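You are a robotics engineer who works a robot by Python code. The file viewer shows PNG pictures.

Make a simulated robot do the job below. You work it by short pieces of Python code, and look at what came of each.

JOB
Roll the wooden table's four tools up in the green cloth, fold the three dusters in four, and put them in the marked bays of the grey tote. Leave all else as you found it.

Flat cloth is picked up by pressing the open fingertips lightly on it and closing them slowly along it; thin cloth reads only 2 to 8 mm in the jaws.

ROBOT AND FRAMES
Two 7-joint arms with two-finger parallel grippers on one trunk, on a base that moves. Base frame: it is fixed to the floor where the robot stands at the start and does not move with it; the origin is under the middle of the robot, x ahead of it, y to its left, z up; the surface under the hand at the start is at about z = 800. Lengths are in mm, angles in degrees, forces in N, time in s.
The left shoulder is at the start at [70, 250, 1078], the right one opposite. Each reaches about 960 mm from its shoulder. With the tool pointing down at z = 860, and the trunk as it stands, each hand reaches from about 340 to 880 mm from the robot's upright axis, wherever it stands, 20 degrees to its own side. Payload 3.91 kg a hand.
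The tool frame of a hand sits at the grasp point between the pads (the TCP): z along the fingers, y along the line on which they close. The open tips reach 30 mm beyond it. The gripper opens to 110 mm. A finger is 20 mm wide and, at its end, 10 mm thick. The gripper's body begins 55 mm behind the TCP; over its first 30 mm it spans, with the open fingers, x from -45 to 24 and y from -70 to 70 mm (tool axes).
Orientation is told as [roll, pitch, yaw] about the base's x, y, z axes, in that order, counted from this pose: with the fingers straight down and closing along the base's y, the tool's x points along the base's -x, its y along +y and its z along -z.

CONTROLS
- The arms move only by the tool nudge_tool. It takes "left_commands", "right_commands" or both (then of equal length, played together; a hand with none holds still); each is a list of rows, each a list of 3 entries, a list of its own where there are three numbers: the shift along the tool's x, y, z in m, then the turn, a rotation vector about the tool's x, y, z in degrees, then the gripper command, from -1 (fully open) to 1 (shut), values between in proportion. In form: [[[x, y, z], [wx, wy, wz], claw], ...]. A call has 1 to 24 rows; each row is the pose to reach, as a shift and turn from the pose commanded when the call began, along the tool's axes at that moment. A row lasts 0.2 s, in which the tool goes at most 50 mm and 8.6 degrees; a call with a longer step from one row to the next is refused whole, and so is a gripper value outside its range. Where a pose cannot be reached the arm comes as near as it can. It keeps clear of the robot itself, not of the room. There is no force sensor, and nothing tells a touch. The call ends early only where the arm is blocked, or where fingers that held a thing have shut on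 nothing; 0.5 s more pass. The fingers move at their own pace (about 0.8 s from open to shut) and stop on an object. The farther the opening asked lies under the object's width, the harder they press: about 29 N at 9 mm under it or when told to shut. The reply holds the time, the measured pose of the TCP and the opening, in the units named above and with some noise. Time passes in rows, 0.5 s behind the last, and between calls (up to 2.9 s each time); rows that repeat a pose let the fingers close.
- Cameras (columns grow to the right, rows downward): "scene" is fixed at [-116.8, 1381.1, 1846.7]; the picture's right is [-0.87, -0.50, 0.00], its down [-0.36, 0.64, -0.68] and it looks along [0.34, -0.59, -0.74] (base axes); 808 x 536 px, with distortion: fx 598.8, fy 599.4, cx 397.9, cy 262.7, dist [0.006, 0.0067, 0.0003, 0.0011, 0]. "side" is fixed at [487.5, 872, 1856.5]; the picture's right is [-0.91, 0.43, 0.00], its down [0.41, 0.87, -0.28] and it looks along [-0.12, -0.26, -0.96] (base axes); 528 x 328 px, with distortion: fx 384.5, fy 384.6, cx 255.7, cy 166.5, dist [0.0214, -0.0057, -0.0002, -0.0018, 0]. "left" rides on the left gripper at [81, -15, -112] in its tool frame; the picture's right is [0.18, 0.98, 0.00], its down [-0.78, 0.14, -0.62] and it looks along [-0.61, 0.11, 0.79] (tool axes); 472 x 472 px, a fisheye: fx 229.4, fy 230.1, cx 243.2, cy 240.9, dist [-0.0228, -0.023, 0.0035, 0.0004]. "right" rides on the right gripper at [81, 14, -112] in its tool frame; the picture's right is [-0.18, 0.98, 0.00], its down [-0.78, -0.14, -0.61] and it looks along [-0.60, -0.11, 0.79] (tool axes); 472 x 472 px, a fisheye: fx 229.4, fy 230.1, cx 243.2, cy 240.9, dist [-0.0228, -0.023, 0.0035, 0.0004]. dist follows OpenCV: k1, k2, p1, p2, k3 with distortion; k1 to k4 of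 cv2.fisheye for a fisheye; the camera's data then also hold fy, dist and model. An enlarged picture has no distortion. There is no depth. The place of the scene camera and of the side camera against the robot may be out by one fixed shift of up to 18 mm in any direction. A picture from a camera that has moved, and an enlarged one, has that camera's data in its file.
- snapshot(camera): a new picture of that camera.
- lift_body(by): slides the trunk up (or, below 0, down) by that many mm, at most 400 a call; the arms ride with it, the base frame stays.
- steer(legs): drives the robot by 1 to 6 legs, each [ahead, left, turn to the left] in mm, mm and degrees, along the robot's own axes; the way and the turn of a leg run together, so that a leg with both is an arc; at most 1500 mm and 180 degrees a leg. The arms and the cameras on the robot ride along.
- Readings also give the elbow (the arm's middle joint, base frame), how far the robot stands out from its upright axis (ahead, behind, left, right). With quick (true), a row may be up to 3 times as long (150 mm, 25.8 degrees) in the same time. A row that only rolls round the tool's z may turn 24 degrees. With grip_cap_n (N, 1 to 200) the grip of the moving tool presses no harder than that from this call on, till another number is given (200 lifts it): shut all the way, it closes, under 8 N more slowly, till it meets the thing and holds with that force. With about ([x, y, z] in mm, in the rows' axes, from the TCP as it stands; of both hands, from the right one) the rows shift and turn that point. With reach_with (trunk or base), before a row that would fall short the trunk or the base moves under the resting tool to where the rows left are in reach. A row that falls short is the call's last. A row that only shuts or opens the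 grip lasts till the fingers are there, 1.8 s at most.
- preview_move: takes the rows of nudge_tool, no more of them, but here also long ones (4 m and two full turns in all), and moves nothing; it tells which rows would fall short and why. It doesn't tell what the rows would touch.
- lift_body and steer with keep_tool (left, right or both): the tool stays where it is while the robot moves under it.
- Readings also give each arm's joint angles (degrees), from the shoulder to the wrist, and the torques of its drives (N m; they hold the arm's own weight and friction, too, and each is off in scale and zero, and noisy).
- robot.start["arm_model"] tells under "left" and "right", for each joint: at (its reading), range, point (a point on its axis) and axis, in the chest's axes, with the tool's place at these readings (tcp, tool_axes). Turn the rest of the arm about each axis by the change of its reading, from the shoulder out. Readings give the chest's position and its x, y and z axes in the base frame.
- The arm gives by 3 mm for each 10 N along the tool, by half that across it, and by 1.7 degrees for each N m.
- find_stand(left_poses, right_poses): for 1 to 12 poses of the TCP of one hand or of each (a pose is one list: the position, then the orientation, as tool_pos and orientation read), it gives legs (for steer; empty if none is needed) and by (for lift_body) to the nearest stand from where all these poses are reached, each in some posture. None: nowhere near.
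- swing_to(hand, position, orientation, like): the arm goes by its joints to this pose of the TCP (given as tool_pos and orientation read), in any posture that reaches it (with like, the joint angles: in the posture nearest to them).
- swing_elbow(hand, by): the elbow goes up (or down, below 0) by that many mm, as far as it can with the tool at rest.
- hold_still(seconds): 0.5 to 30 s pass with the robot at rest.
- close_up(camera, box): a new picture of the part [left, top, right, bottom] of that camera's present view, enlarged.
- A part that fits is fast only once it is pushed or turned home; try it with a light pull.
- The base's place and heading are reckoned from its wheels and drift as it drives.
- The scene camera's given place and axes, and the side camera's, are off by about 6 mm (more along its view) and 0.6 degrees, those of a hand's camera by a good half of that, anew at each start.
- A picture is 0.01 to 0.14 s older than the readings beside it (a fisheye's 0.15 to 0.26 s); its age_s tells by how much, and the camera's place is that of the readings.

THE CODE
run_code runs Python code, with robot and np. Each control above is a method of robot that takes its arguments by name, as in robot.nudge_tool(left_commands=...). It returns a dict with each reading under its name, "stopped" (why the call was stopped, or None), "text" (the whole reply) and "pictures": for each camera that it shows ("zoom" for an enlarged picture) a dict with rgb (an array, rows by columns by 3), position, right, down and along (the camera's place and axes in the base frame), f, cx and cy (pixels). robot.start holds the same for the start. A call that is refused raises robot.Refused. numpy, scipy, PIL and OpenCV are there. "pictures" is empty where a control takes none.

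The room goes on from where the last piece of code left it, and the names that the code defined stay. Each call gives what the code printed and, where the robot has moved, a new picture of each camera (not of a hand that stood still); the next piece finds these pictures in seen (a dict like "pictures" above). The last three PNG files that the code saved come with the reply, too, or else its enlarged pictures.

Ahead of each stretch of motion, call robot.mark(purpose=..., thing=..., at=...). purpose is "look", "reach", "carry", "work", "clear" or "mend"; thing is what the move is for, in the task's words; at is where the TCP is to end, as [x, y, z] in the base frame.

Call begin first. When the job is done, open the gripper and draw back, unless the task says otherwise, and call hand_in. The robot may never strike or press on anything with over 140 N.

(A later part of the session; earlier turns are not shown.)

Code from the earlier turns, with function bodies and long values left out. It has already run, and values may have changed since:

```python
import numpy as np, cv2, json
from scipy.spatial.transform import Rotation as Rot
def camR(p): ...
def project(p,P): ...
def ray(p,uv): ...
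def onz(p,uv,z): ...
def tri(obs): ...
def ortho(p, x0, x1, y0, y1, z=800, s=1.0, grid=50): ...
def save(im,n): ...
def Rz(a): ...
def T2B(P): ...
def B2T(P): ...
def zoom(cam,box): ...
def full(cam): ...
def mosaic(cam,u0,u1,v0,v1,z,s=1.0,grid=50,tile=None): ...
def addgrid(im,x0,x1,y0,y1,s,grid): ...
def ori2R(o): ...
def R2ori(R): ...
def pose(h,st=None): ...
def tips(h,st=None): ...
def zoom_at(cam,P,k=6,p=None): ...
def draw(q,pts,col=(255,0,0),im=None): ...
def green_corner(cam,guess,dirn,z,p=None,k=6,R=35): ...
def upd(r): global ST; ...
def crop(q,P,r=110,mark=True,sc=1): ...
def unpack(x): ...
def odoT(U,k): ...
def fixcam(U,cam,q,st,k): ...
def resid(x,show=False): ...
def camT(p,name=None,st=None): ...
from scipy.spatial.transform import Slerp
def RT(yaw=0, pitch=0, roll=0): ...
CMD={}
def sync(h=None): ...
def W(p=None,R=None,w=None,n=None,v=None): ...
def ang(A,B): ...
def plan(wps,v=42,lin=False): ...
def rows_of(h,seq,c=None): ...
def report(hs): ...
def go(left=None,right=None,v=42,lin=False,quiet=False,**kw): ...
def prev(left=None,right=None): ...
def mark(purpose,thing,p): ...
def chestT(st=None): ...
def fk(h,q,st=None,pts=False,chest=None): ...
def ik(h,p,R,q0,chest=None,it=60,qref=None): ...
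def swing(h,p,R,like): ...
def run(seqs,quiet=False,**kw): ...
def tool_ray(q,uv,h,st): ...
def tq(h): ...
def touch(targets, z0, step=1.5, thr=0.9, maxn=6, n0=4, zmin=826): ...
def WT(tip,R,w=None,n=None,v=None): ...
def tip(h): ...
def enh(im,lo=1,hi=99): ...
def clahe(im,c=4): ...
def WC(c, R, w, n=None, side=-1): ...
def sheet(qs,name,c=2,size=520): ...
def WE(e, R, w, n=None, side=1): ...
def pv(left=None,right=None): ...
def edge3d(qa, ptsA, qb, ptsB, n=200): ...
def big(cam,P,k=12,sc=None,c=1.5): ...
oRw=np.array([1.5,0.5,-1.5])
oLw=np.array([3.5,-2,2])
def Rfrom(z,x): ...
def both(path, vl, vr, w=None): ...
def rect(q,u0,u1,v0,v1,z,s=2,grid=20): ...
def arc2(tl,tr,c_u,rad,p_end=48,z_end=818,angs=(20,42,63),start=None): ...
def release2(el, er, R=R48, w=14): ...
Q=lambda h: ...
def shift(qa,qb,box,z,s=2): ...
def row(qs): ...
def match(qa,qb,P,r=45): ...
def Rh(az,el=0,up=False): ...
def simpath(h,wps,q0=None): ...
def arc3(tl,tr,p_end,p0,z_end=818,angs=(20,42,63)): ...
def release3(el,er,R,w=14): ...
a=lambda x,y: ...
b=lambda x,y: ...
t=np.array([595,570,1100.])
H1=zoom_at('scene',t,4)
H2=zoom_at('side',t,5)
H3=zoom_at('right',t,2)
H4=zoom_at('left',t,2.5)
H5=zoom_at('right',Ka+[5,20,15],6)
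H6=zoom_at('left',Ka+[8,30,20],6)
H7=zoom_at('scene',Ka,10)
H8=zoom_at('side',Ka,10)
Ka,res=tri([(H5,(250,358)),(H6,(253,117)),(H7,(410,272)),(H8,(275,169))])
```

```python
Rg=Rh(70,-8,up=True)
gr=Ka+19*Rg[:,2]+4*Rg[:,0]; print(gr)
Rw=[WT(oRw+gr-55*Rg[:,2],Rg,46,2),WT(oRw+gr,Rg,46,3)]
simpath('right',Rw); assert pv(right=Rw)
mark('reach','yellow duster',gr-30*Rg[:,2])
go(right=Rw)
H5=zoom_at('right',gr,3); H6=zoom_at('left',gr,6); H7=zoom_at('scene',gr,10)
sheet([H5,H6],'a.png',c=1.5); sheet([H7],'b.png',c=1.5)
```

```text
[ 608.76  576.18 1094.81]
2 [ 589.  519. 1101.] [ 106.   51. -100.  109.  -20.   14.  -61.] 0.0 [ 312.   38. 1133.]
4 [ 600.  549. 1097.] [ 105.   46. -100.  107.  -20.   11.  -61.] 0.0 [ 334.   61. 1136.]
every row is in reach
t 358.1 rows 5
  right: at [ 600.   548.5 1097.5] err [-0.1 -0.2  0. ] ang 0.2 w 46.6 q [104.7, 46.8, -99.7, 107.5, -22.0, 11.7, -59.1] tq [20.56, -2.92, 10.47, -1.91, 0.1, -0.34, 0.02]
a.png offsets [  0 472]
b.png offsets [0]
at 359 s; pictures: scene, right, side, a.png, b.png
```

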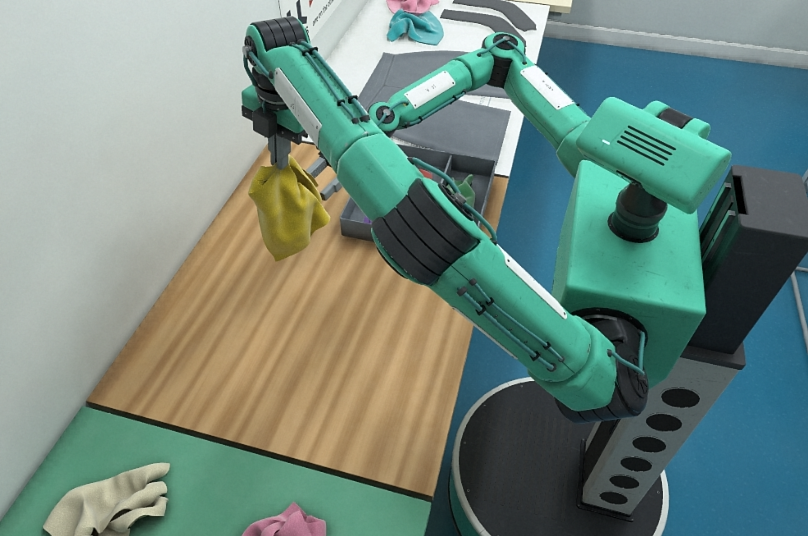

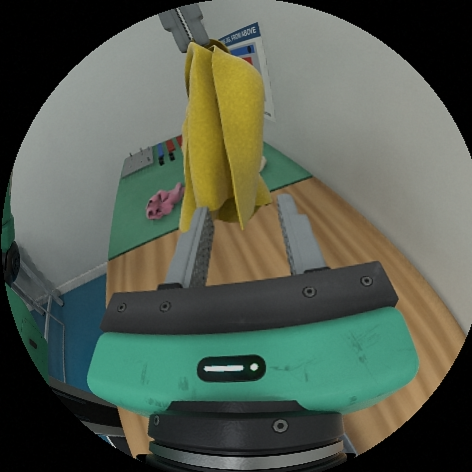

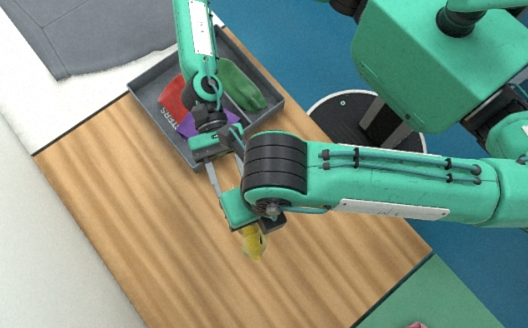

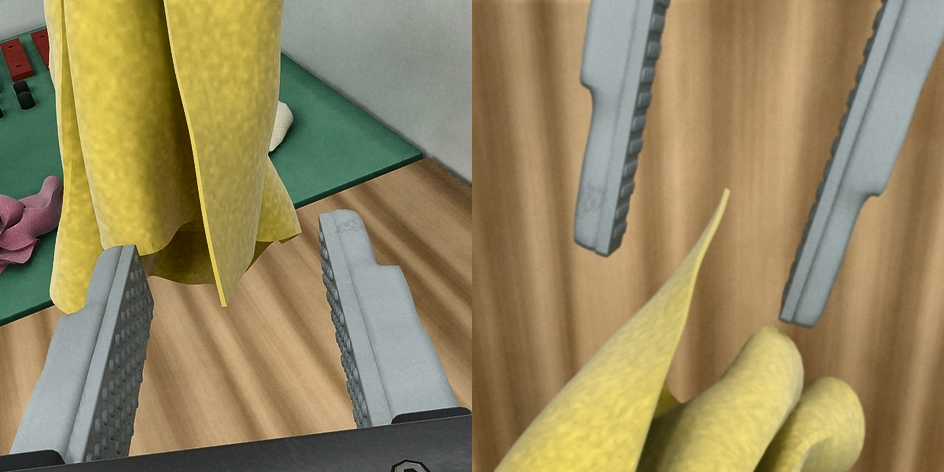

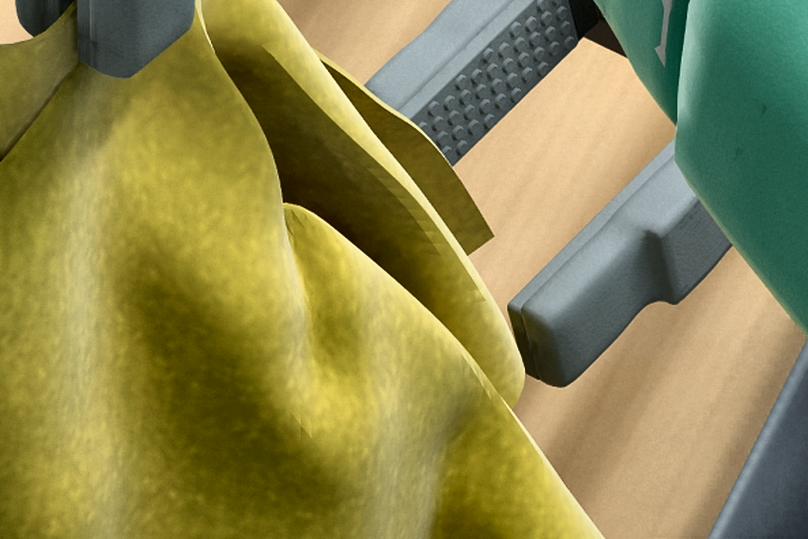

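```python
go(right=[W(None,None,6,3),W(None,None,0,1)],lin=True)
H5=zoom_at('right',gr,3); H6=zoom_at('left',gr,6); H7=zoom_at('scene',gr,10)
sheet([H5,H6],'a.png',c=1.5)
```

```text
t 360.6 rows 4
  right: at [ 599.4  549.  1097.3] err [-0.7  0.2 -0.2] ang 0.2 w 1.9 q [104.9, 46.8, -99.9, 107.7, -22.3, 11.4, -59.0] tq [21.41, -2.98, 10.23, -1.51, 0.09, -0.44, 0.01]
a.png offsets [  0 472]
at 361 s; pictures: scene, right, side, a.png
```

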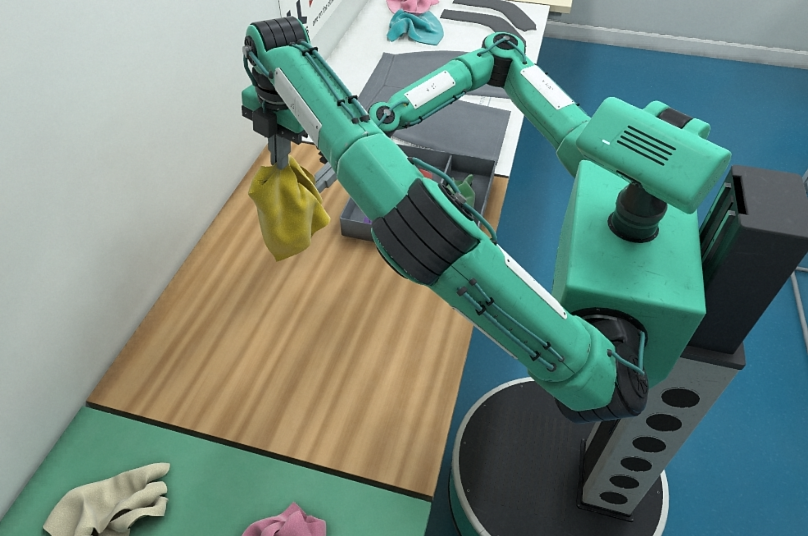

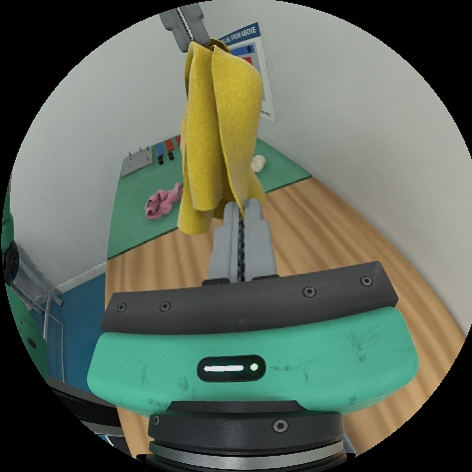

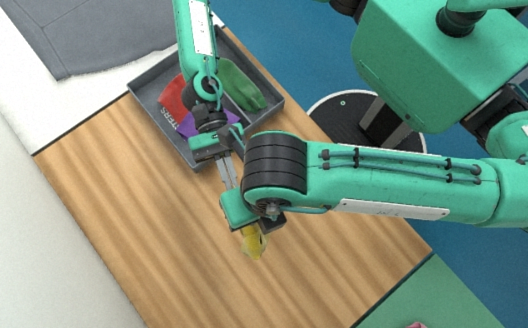

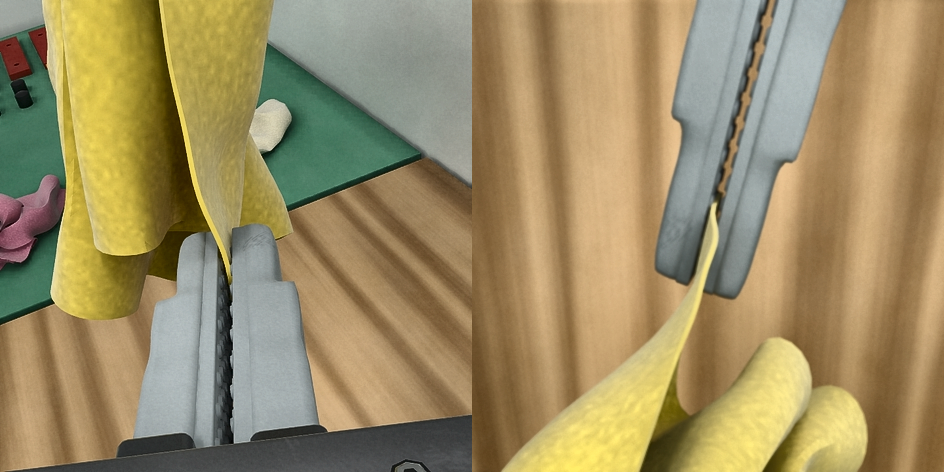

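```python
Rv=RT(-90,10); Rs=Slerp([0,1],Rot.from_matrix([CMD['right'][1],Rv]))
Lw=[W(None,None,26,2),WT(oLw+[605,785,1205],RT(15,8,0),32,8),WT(oLw+[582,805,1125],RT(-48,4,-22),38,8),WT(oLw+[565,770,1055],RT(-90,0,-62),44,8)]
Rw=[W(None,None,0,2),WT(oRw+[605,573,1135],Rs(.28).as_matrix(),0,8),WT(oRw+[597,565,1195],Rs(.66).as_matrix(),0,8),WT(oRw+[590,560,1222],Rv,0,8)]
simpath('left',Lw); simpath('right',Rw); ok=pv(Lw,Rw); assert ok
mark('work','yellow duster',[586,560,1250])
go(Lw,Rw)
```

```text
2 [ 614.  658. 1247.] [ 139.   11. -120.   63.  134.  -93.  109.] 0.0 [ 311.  893. 1360.]
5 [ 611.  712. 1244.] [ 139.   18. -117.   67.  130.  -95.   86.] 0.0 [ 306.  942. 1350.]
8 [ 606.  773. 1239.] [ 138.   26. -115.   72.  125.  -96.   62.] 0.0 [ 297.  993. 1334.]
11 [ 600.  795. 1225.] [ 136.   33. -111.   77.  124.  -93.   41.] 0.0 [ 291. 1036. 1310.]
14 [ 591.  809. 1191.] [ 131.   40. -106.   83.  124.  -89.   19.] 0.0 [ 287. 1080. 1270.]
17 [ 583.  814. 1155.] [ 124.   45. -101.   86.  127.  -87.   -5.] 0.0 [ 290. 1106. 1230.]
20 [ 577.  812. 1124.] [116.  53. -96.  93. 131. -75. -22.] 0.0 [ 273. 1144. 1178.]
23 [ 572.  804. 1092.] [105.  58. -90.  96. 139. -66. -44.] 0.0 [ 264. 1164. 1128.]
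25 [ 568.  794. 1071.] [ 97.  58. -85.  96. 146. -64. -61.] 0.0 [ 267. 1167. 1095.]
2 [ 600.  549. 1099.] [ 108.   46. -103.  106.  -23.   13.  -57.] 0.0 [ 332.   65. 1153.]
5 [ 599.  549. 1116.] [ 120.   42. -113.  104.  -25.   18.  -51.] 0.0 [ 323.   81. 1212.]
8 [ 598.  549. 1141.] [ 129.   38. -118.  101.  -26.   26.  -46.] 0.0 [ 311.  102. 1261.]
11 [ 597.  549. 1166.] [ 136.   33. -122.   96.  -28.   37.  -42.] 0.0 [ 299.  132. 1305.]
14 [ 594.  551. 1196.] [ 141.   27. -124.   89.  -29.   50.  -40.] 0.0 [ 289.  169. 1341.]
17 [ 592.  552. 1219.] [ 144.   21. -125.   82.  -30.   62.  -41.] 0.0 [ 283.  210. 1366.]
20 [ 590.  554. 1234.] [ 146.   15. -126.   76.  -32.   72.  -42.] 0.0 [ 281.  249. 1381.]
23 [ 588.  558. 1246.] [ 147.    9. -127.   70.  -34.   81.  -45.] 0.0 [ 280.  289. 1390.]
25 [ 586.  560. 1250.] [ 147.    5. -129.   67.  -35.   87.  -47.] 0.0 [ 279.  315. 1393.]
every row is in reach
t 368.5 rows 26
  left: at [ 568.6  794.3 1071.4] err [ 0.1 -0.1  0.3] ang 0.1 w 44.1 q [97.1, 58.5, -84.9, 96.5, 145.8, -63.2, -60.0] tq [21.02, -2.76, 12.35, 0.01, 0.79, 0.44, 0.07]
  right: at [ 585.1  560.8 1250.5] err [-1.2  0.3  0.5] ang 0.2 w 1.9 q [146.0, 7.1, -125.3, 67.6, -38.3, 88.0, -44.7] tq [19.89, 2.6, 4.47, -7.27, -0.07, -0.23, 0.11]
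at 369 s; pictures: scene, right, left, side
```

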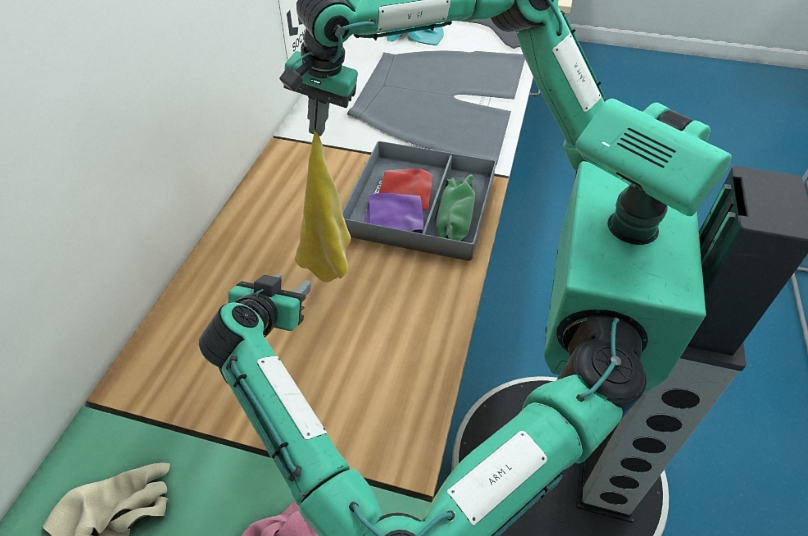

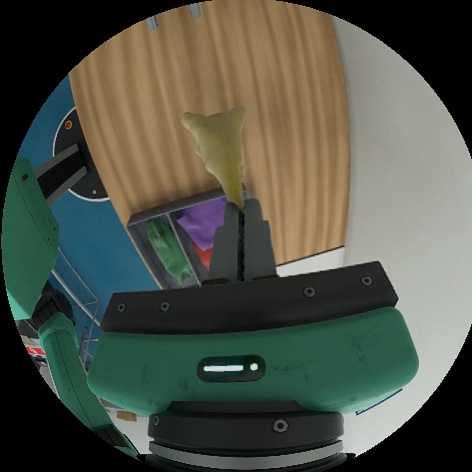

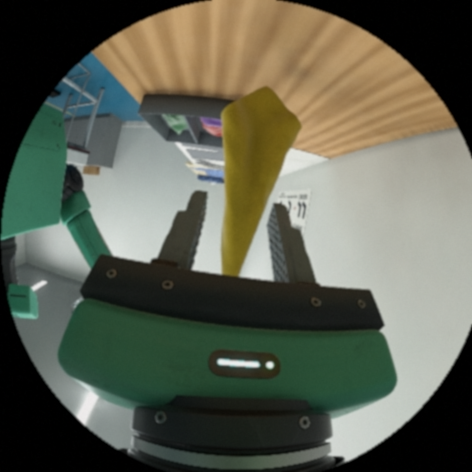

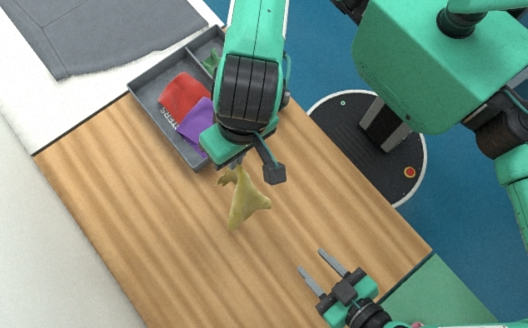

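```python
t=np.array([590,560,1040.])
H1=zoom_at('scene',t,3); H2=zoom_at('side',t,4); H3=zoom_at('right',t,3); H4=zoom_at('left',t,2)
sheet([H1,H2],'a.png',c=1.5); sheet([H3,H4],'b.png',c=1.5)
```

```text
a.png offsets [  0 808]
b.png offsets [  0 472]
at 371 s; pictures: a.png, b.png
```

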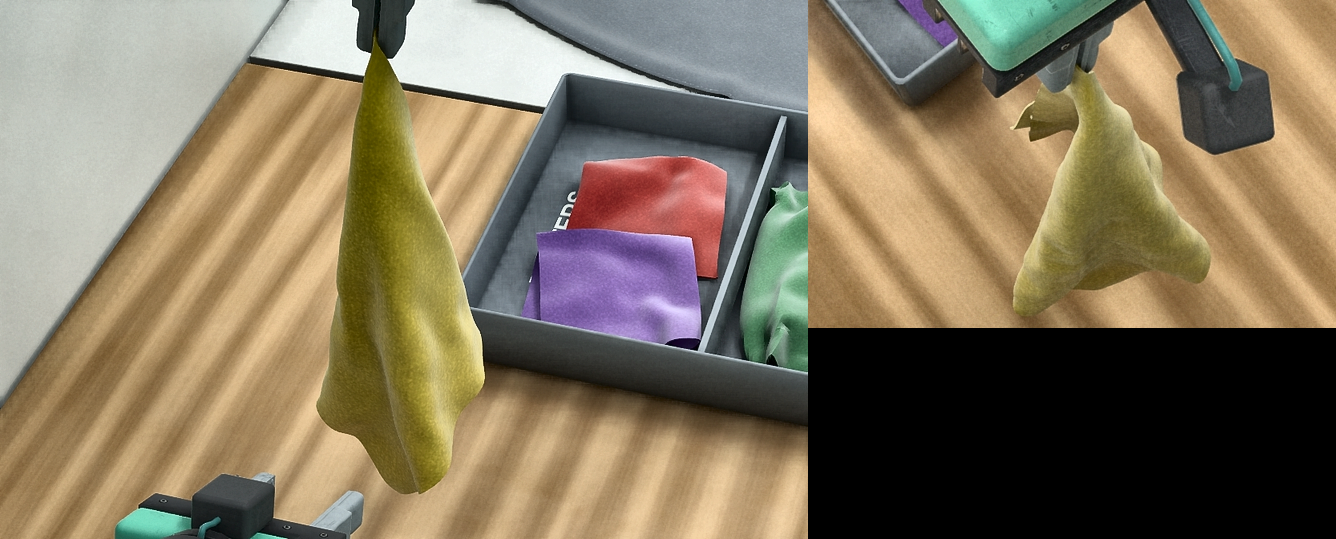

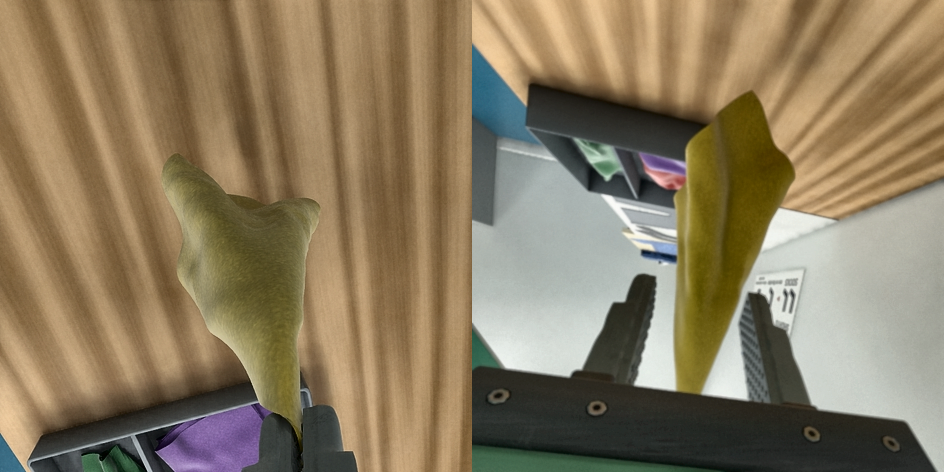

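```python
P=onz(H2,(1025-808,128),980); print(P)
H5=zoom_at('side',P+[0,10,0],8); H6=zoom_at('right',[590,560,1200],5); H7=zoom_at('scene',[590,560,1200],10)
save(cv2.resize(clahe(H5['rgb'],2),None,fx=2,fy=2,interpolation=cv2.INTER_CUBIC),'a.png'); sheet([H6,H7],'b.png',c=2)
for z in (940,960,980,1000): print(z,onz(H2,(1012-808,129),z).round(0),onz(H2,(1032-808,141),z).round(0))
```

```text
[591.62 512.23 980.  ]
b.png offsets [  0 472]
940 [594. 498. 940.] [589. 511. 940.]
960 [596. 503. 960.] [591. 516. 960.]
980 [598. 508. 980.] [593. 521. 980.]
1000 [ 600.  513. 1000.] [ 595.  526. 1000.]
at 371 s; pictures: a.png, b.png
```

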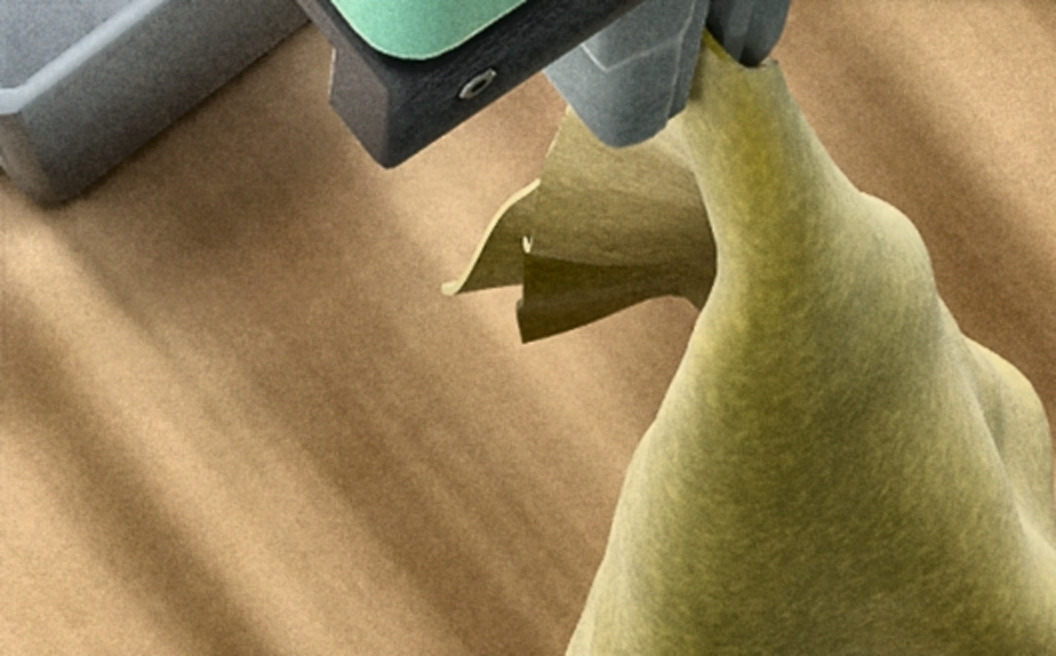

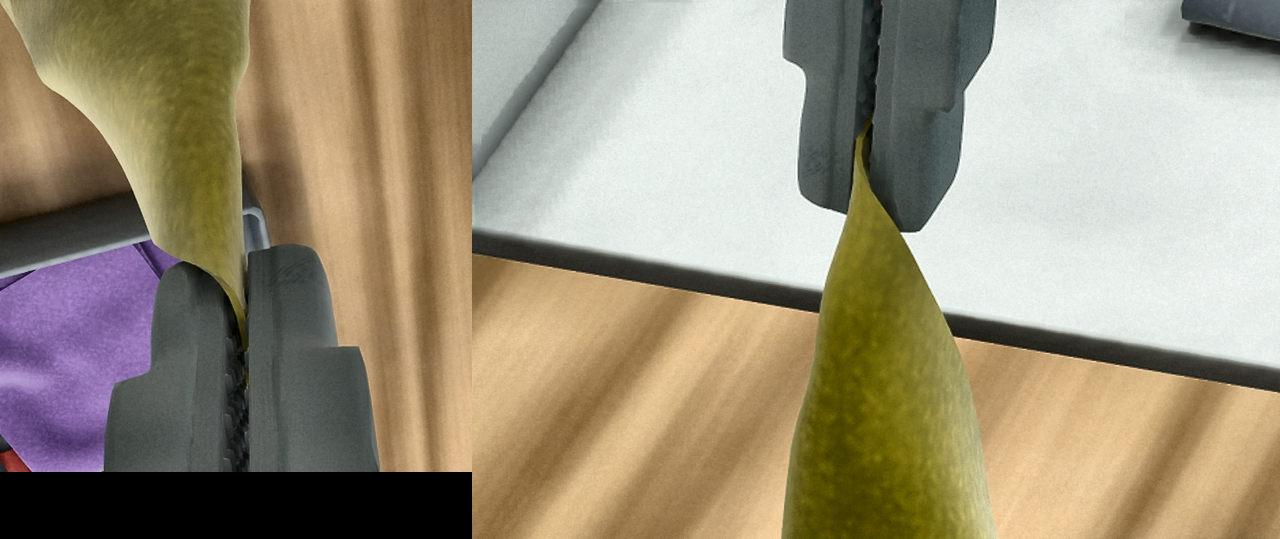

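```python
Rg=Rh(-90,-10)
Lw=[WT(oLw+[590,690,1015],Rg,44,14)]
Rw=[WT(oRw+[555,565,1225],RT(18,9),0,14)]
simpath('left',Lw); simpath('right',Rw); ok=pv(Lw,Rw); assert ok
mark('reach','yellow duster',[590,720,1020])
go(Lw,Rw)
```

```text
2 [ 574.  778. 1061.] [ 94.  57. -84.  96. 148. -60. -63.] 0.0 [ 275. 1163. 1081.]
5 [ 579.  762. 1050.] [ 90.  56. -83.  96. 151. -57. -66.] 0.0 [ 283. 1158. 1069.]
8 [ 585.  745. 1040.] [ 87.  54. -82.  95. 153. -54. -69.] 0.0 [ 292. 1151. 1055.]
11 [ 590.  729. 1029.] [ 84.  52. -80.  95. 156. -51. -73.] 0.0 [ 300. 1143. 1039.]
13 [ 594.  718. 1022.] [ 81.  51. -79.  94. 158. -50. -75.] 0.0 [ 306. 1137. 1027.]
2 [ 579.  562. 1251.] [ 144.    8. -121.   68.  -42.   90.  -66.] 0.0 [ 293.  297. 1380.]
5 [ 572.  563. 1251.] [ 142.   10. -116.   69.  -45.   92.  -86.] 0.0 [ 300.  287. 1373.]
8 [ 564.  564. 1252.] [ 141.   11. -112.   70.  -48.   93. -107.] 0.0 [ 308.  279. 1365.]
11 [ 557.  565. 1253.] [ 139.   12. -108.   71.  -51.   95. -127.] 0.0 [ 315.  272. 1357.]
13 [ 552.  566. 1253.] [ 138.   13. -105.   72.  -53.   97. -141.] 0.0 [ 320.  268. 1352.]
every row is in reach
t 374.7 rows 14
  left: at [ 593.6  717.5 1022.7] err [ 0.1 -0.   0.5] ang 0.2 w 44.1 q [70.0, 48.7, -62.6, 95.1, 144.6, -53.6, -65.9] tq [24.01, 3.19, 11.75, 3.55, 0.85, 0.42, 0.09]
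  right: at [ 550.8  565.3 1252.7] err [-1.  -0.2 -0.4] ang 0.3 w 1.9 q [137.5, 13.6, -104.3, 73.5, -53.6, 97.1, -140.1] tq [20.96, 1.66, 6.36, -6.16, -0.15, 0.02, -0.02]
at 375 s; pictures: scene, right, left, side
```

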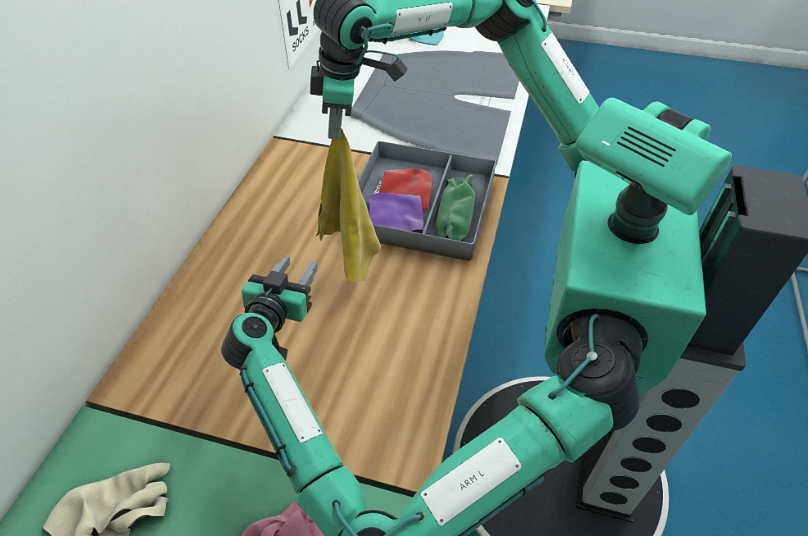

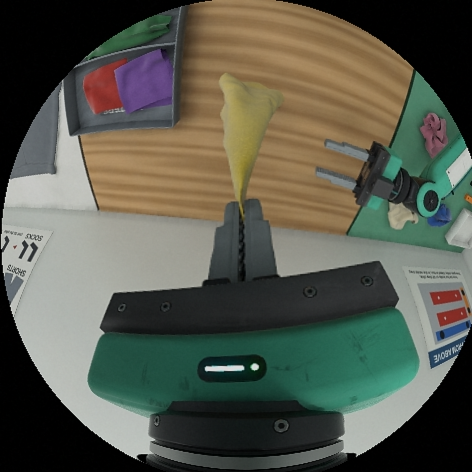

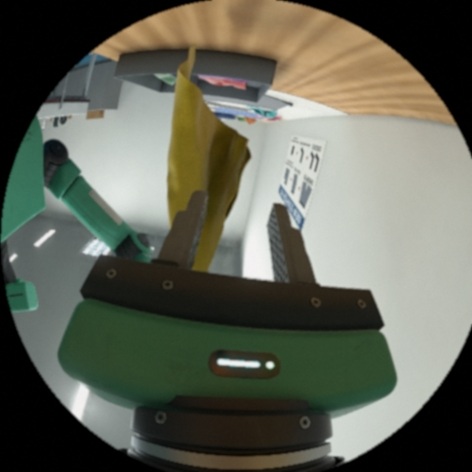

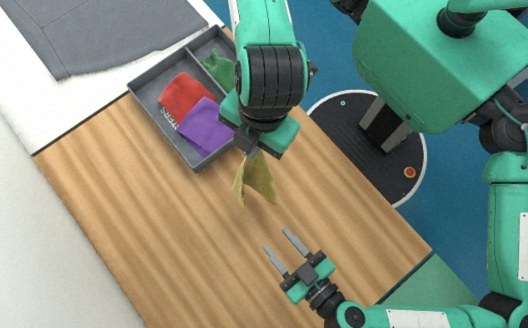

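```python
t=np.array([595,585,990.])
H1=zoom_at('scene',t,5); H2=zoom_at('side',t,6); H3=zoom_at('right',t,5); H4=zoom_at('left',t,2.5)
sheet([H1,H2],'a.png',c=1.5); sheet([H3,H4],'b.png',c=1.5)
```

```text
a.png offsets [  0 808]
b.png offsets [  0 472]
at 377 s; pictures: a.png, b.png
```

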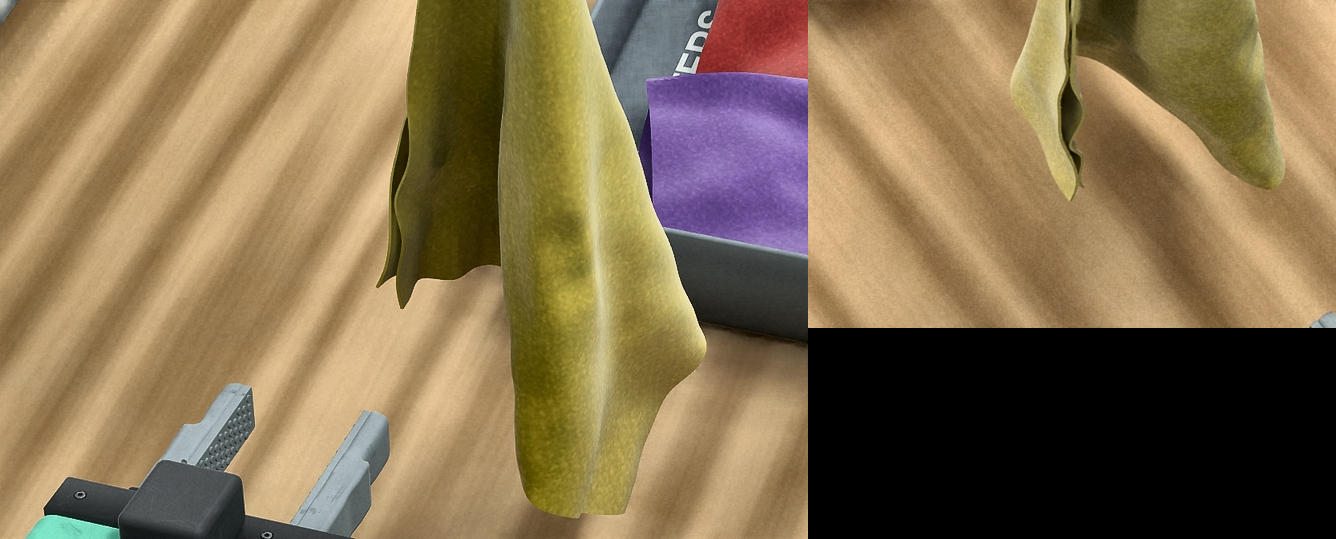

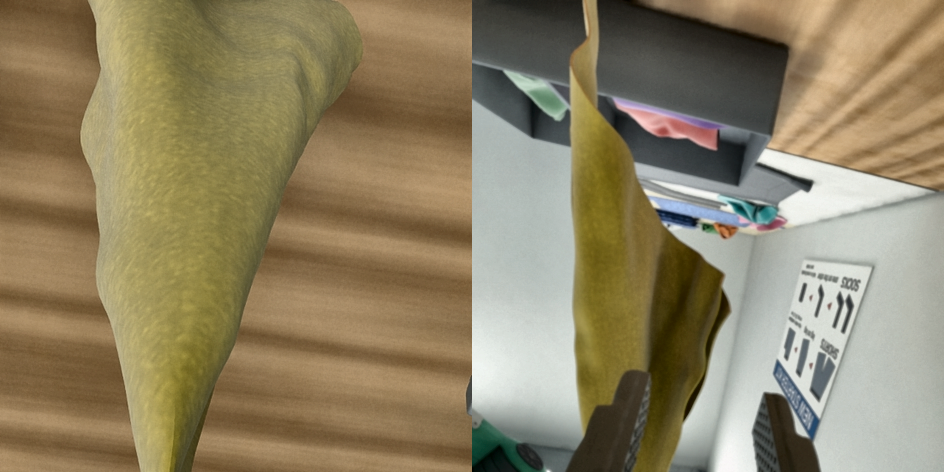

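```python
Ko,res=tri([(H1,(378,288)),(H2,(1071-808,202)),(H4,(730-472,305))]); print(Ko,res)
Ki,res=tri([(H1,(403,308)),(H2,(1083-808,188)),(H4,(725-472,275))]); print(Ki,res)
m=(Ko+Ki)/2
H5=zoom_at('left',m+[0,0,8],7); H7=zoom_at('scene',m+[0,-5,10],14); H8=zoom_at('side',m+[0,-10,10],14)
sheet([H5,H8],'a.png',c=2); sheet([H7],'b.png',c=2)
print([[project(q,K).round(0) for q in (H5,H7,H8)] for K in (Ko,Ki)])
```

```text
[604.65 594.4  987.91] [1.0314105528203417, 0.7983070320527287, 1.6654443934924519]
[597.5  590.1  973.31] [1.3057369124367457, 1.8448939891046088, 3.0455032537876083]
a.png offsets [  0 472]
b.png offsets [0]
[[array([258., 260.]), array([368., 317.]), array([302., 242.])], [array([232., 159.]), array([435., 377.]), array([322., 211.])]]
at 377 s; pictures: a.png, b.png
```

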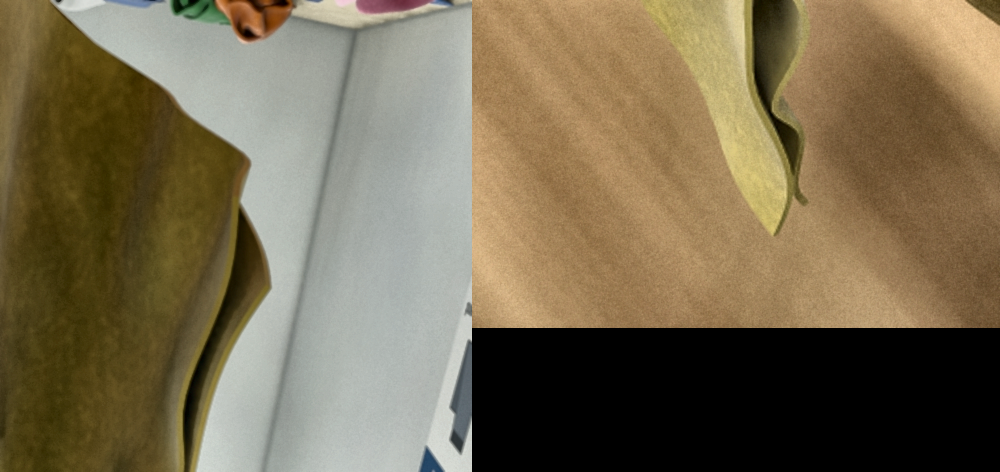

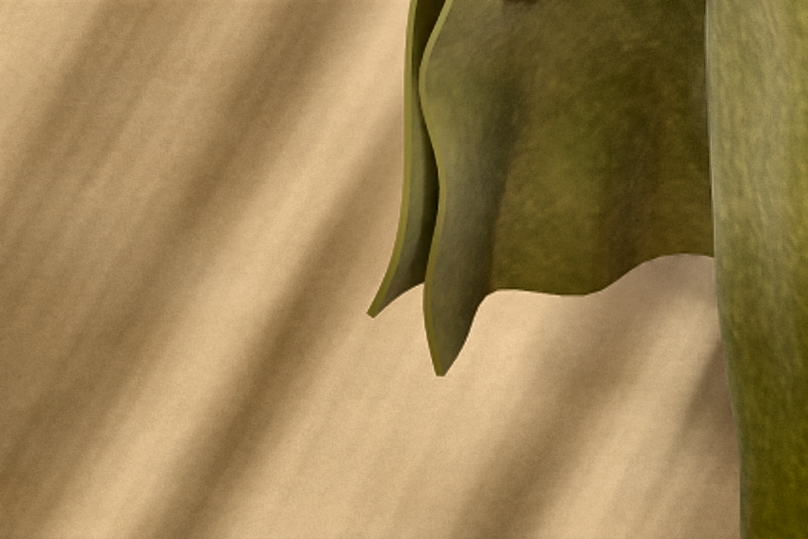

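```python
Ko,res=tri([(H5,(271,288)),(H7,(371,316)),(H8,(775-472,236))]); print(Ko,res)
Ki,res=tri([(H5,(249,163)),(H7,(441,376)),(H8,(805-472,204))]); print(Ki,res)
o7=[(371,316),(385,285),(398,245),(406,190),(408,120),(409,60),(413,0)]
o8=np.array([(775,236),(785,215),(791,190),(788,160),(772,130),(755,100),(749,70),(749,0)])-[472,0]
i7=[(441,376),(430,335),(428,280),(437,220),(441,175),(432,130),(423,90),(430,45),(447,0)]
i8=np.array([(805,204),(798,185),(801,160),(800,132),(785,117),(776,105),(785,80),(800,55),(806,30),(795,0)])-[472,0]
print('outer up'); print(edge3d(H7,o7[1:],H8,o8).round(0))
print('inner up'); print(edge3d(H7,i7[1:],H8,i8).round(0))
print('outer down'); print(edge3d(H7,[(390,302),(405,291),(422,284)],H8,np.array([(775,236),(755,208),(735,170),(718,125),(700,80),(670,40)])-[472,0]).round(0))
print('inner down'); print(edge3d(H7,[(460,345),(478,305),(500,291),(580,296),(650,260),(712,256)],H5,[(249,163),(225,140),(185,113),(168,92),(100,50),(50,0)]).round(0))
```

```text
[605.11 595.17 990.92] [2.7843444453688204, 2.087409654203518, 1.3515476050213564]
[597.46 590.17 973.49] [2.9526910477946267, 0.9691920380620677, 2.0673907085712027]
outer up
[[ 602.  593.  994.]
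 [ 599.  592. 1002.]
 [ 598.  591. 1012.]
 [ 597.  588. 1023.]
 [ 597.  585. 1032.]
 [ 597.  582. 1041.]]
inner up
[[ 596.  592.  984.]
 [ 596.  590.  994.]
 [ 594.  589. 1005.]
 [ 593.  588. 1014.]
 [ 594.  588. 1022.]
 [ 595.  587. 1029.]
 [ 594.  585. 1036.]
 [ 591.  584. 1045.]]
outer down
[[603. 589. 986.]
 [603. 585. 985.]
 [602. 581. 983.]]
inner down
[[597. 581. 971.]
 [597. 573. 972.]
 [596. 568. 971.]
 [586. 562. 966.]
 [579. 549. 964.]
 [572. 544. 961.]]
at 377 s; pictures: none, as the robot has not moved
```

```python
for az,el in ((18,-35),(18,-20),(18,-10),(40,-15),(0,-15),(60,-15)):
    Rt=Rh(az,el,up=False); print(az,el,round(ang(CMD['right'][1],Rt)))
    seq=plan({'right':[WT(oRw+[590,575,1225],Rt,0)]})['right']; q=Q('right')
    for p,R,w in seq: q,e,a_,elb=ik('right',p,R,q,it=25,qref=q)
    print('   ',q.round(0),round(e,1),elb.round(0),pv(right=[WT(oRw+[590,575,1225],Rt,0)]))
```

```text
18 -35 47
every row is in reach
    [ 142.   27. -108.  105.  -94.   58. -112.] 0.0 [ 282.  176. 1351.] True
18 -20 61
every row is in reach
    [ 140.   29. -109.  114. -118.   56.  -94.] 0.0 [ 285.  160. 1338.] True
18 -10 71
every row is in reach
    [ 137.   30. -109.  119. -136.   60.  -83.] 0.0 [ 299.  153. 1320.] True
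40 -15 70
every row is in reach
    [ 128.   41. -100.  115. -119.   37. -115.] 0.0 [ 304.   91. 1255.] True
0 -15 68
every row is in reach
    [ 147.   17. -116.  113. -119.   70.  -75.] 0.0 [ 267.  239. 1388.] True
60 -15 78
every row is in reach
    [ 116.   45.  -90.  107.  -78.   27. -168.] 0.0 [ 319.   71. 1198.] True
at 377 s; pictures: scene, side
```

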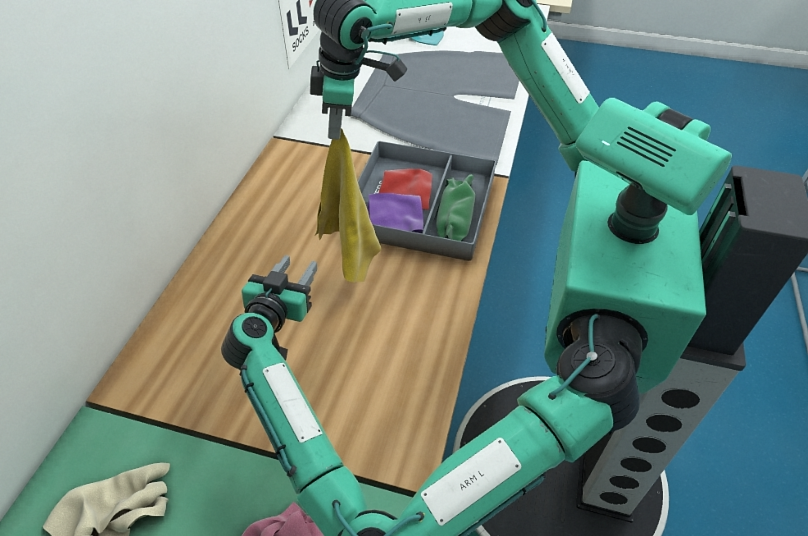

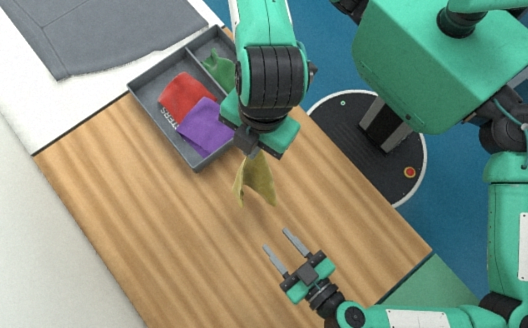

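```python
Rt=Rh(22,-12,up=False)
Rw=[WT(oRw+[585,570,1240],Rt,0,10)]
assert pv(right=Rw)
mark('work','yellow duster',[558,559,1246])
go(right=Rw)
```

```text
every row is in reach
t 380.0 rows 10
  right: at [ 558.2  559.5 1244.1] err [-1.1 -0.  -0.6] ang 0.2 w 1.9 q [141.8, 32.6, -111.0, 118.9, -130.4, 51.8, -87.0] tq [16.67, -2.54, 7.46, -6.88, -0.76, 0.09, 0.04]
at 380 s; pictures: scene, right, side
```

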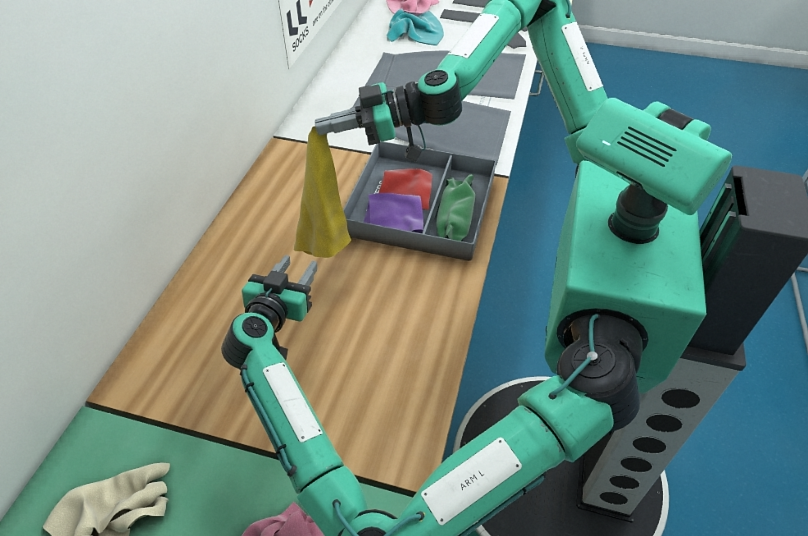

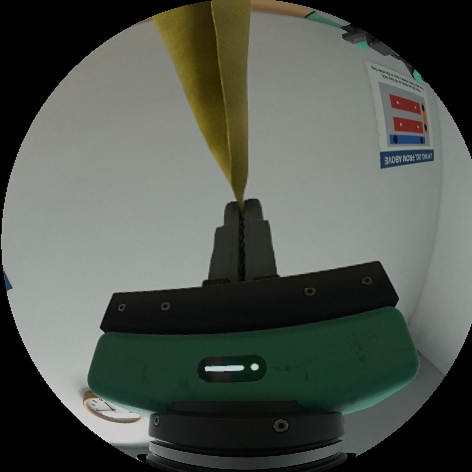

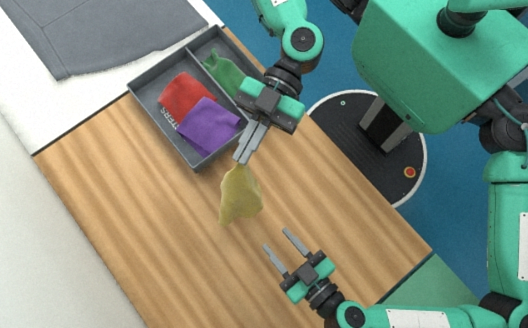

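```python
t=np.array([590,585,1010.])
H1=zoom_at('scene',t,4); H2=zoom_at('side',t,5); H3=zoom_at('right',t,2.5); H4=zoom_at('left',t,2.2)
sheet([H1,H2],'a.png',c=1.5); sheet([H3,H4],'b.png',c=1.5)
```

```text
a.png offsets [  0 808]
b.png offsets [  0 472]
at 385 s; pictures: a.png, b.png
```

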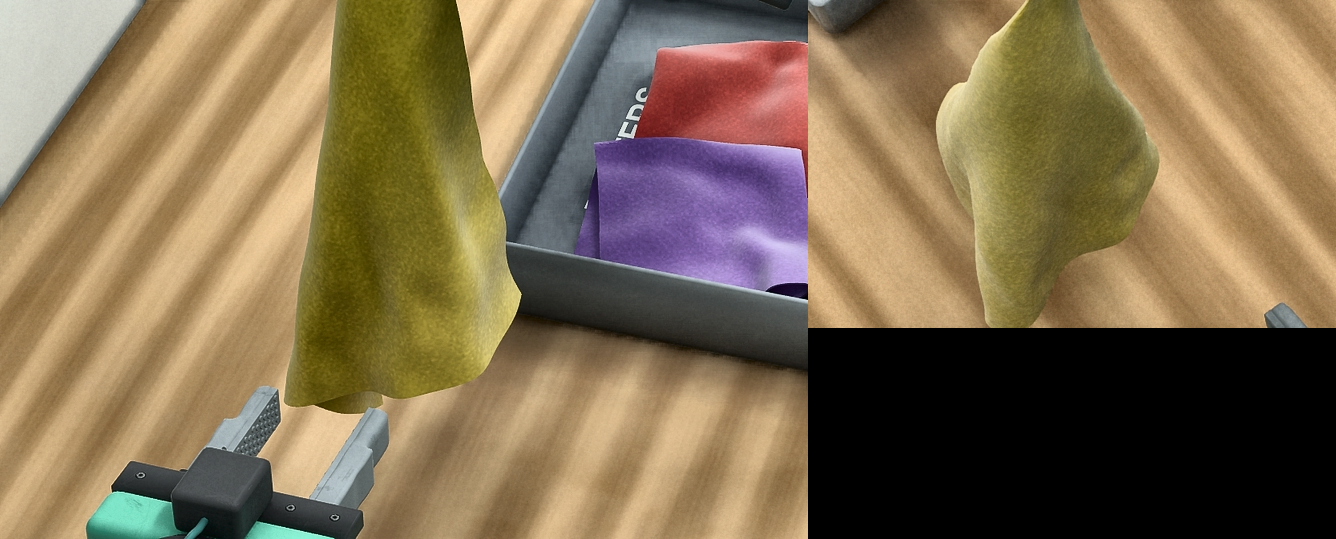

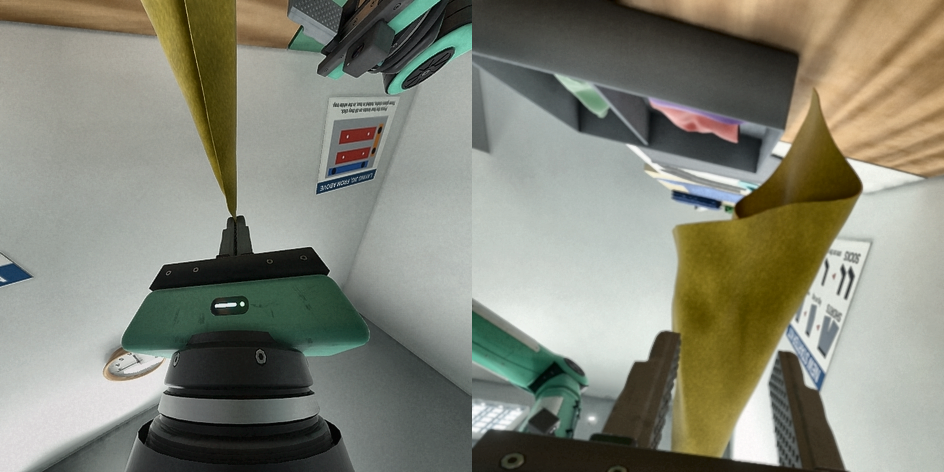

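```python
K,res=tri([(H1,(521,295)),(H4,(675-472,227))]); print(K,res,project(H2,K)+[808,0])
H5=zoom_at('left',K,6); H7=zoom_at('scene',K,12); H8=zoom_at('side',K,10)
sheet([H5,H8],'a.png',c=2); sheet([H7],'b.png',c=2)
qr=full('right'); print(project(qr,K)); save(cv2.resize(clahe(qr['rgb'][:160,120:330],2),None,fx=4,fy=4,interpolation=cv2.INTER_CUBIC),'c.png')
```

```text
[546.72 546.51 968.8 ] [1.1262150755890985, 1.1262150755889506] [1098.08   64.14]
a.png offsets [  0 472]
b.png offsets [0]
[229643.2 230340.9]
at 386 s; pictures: a.png, b.png, c.png
```

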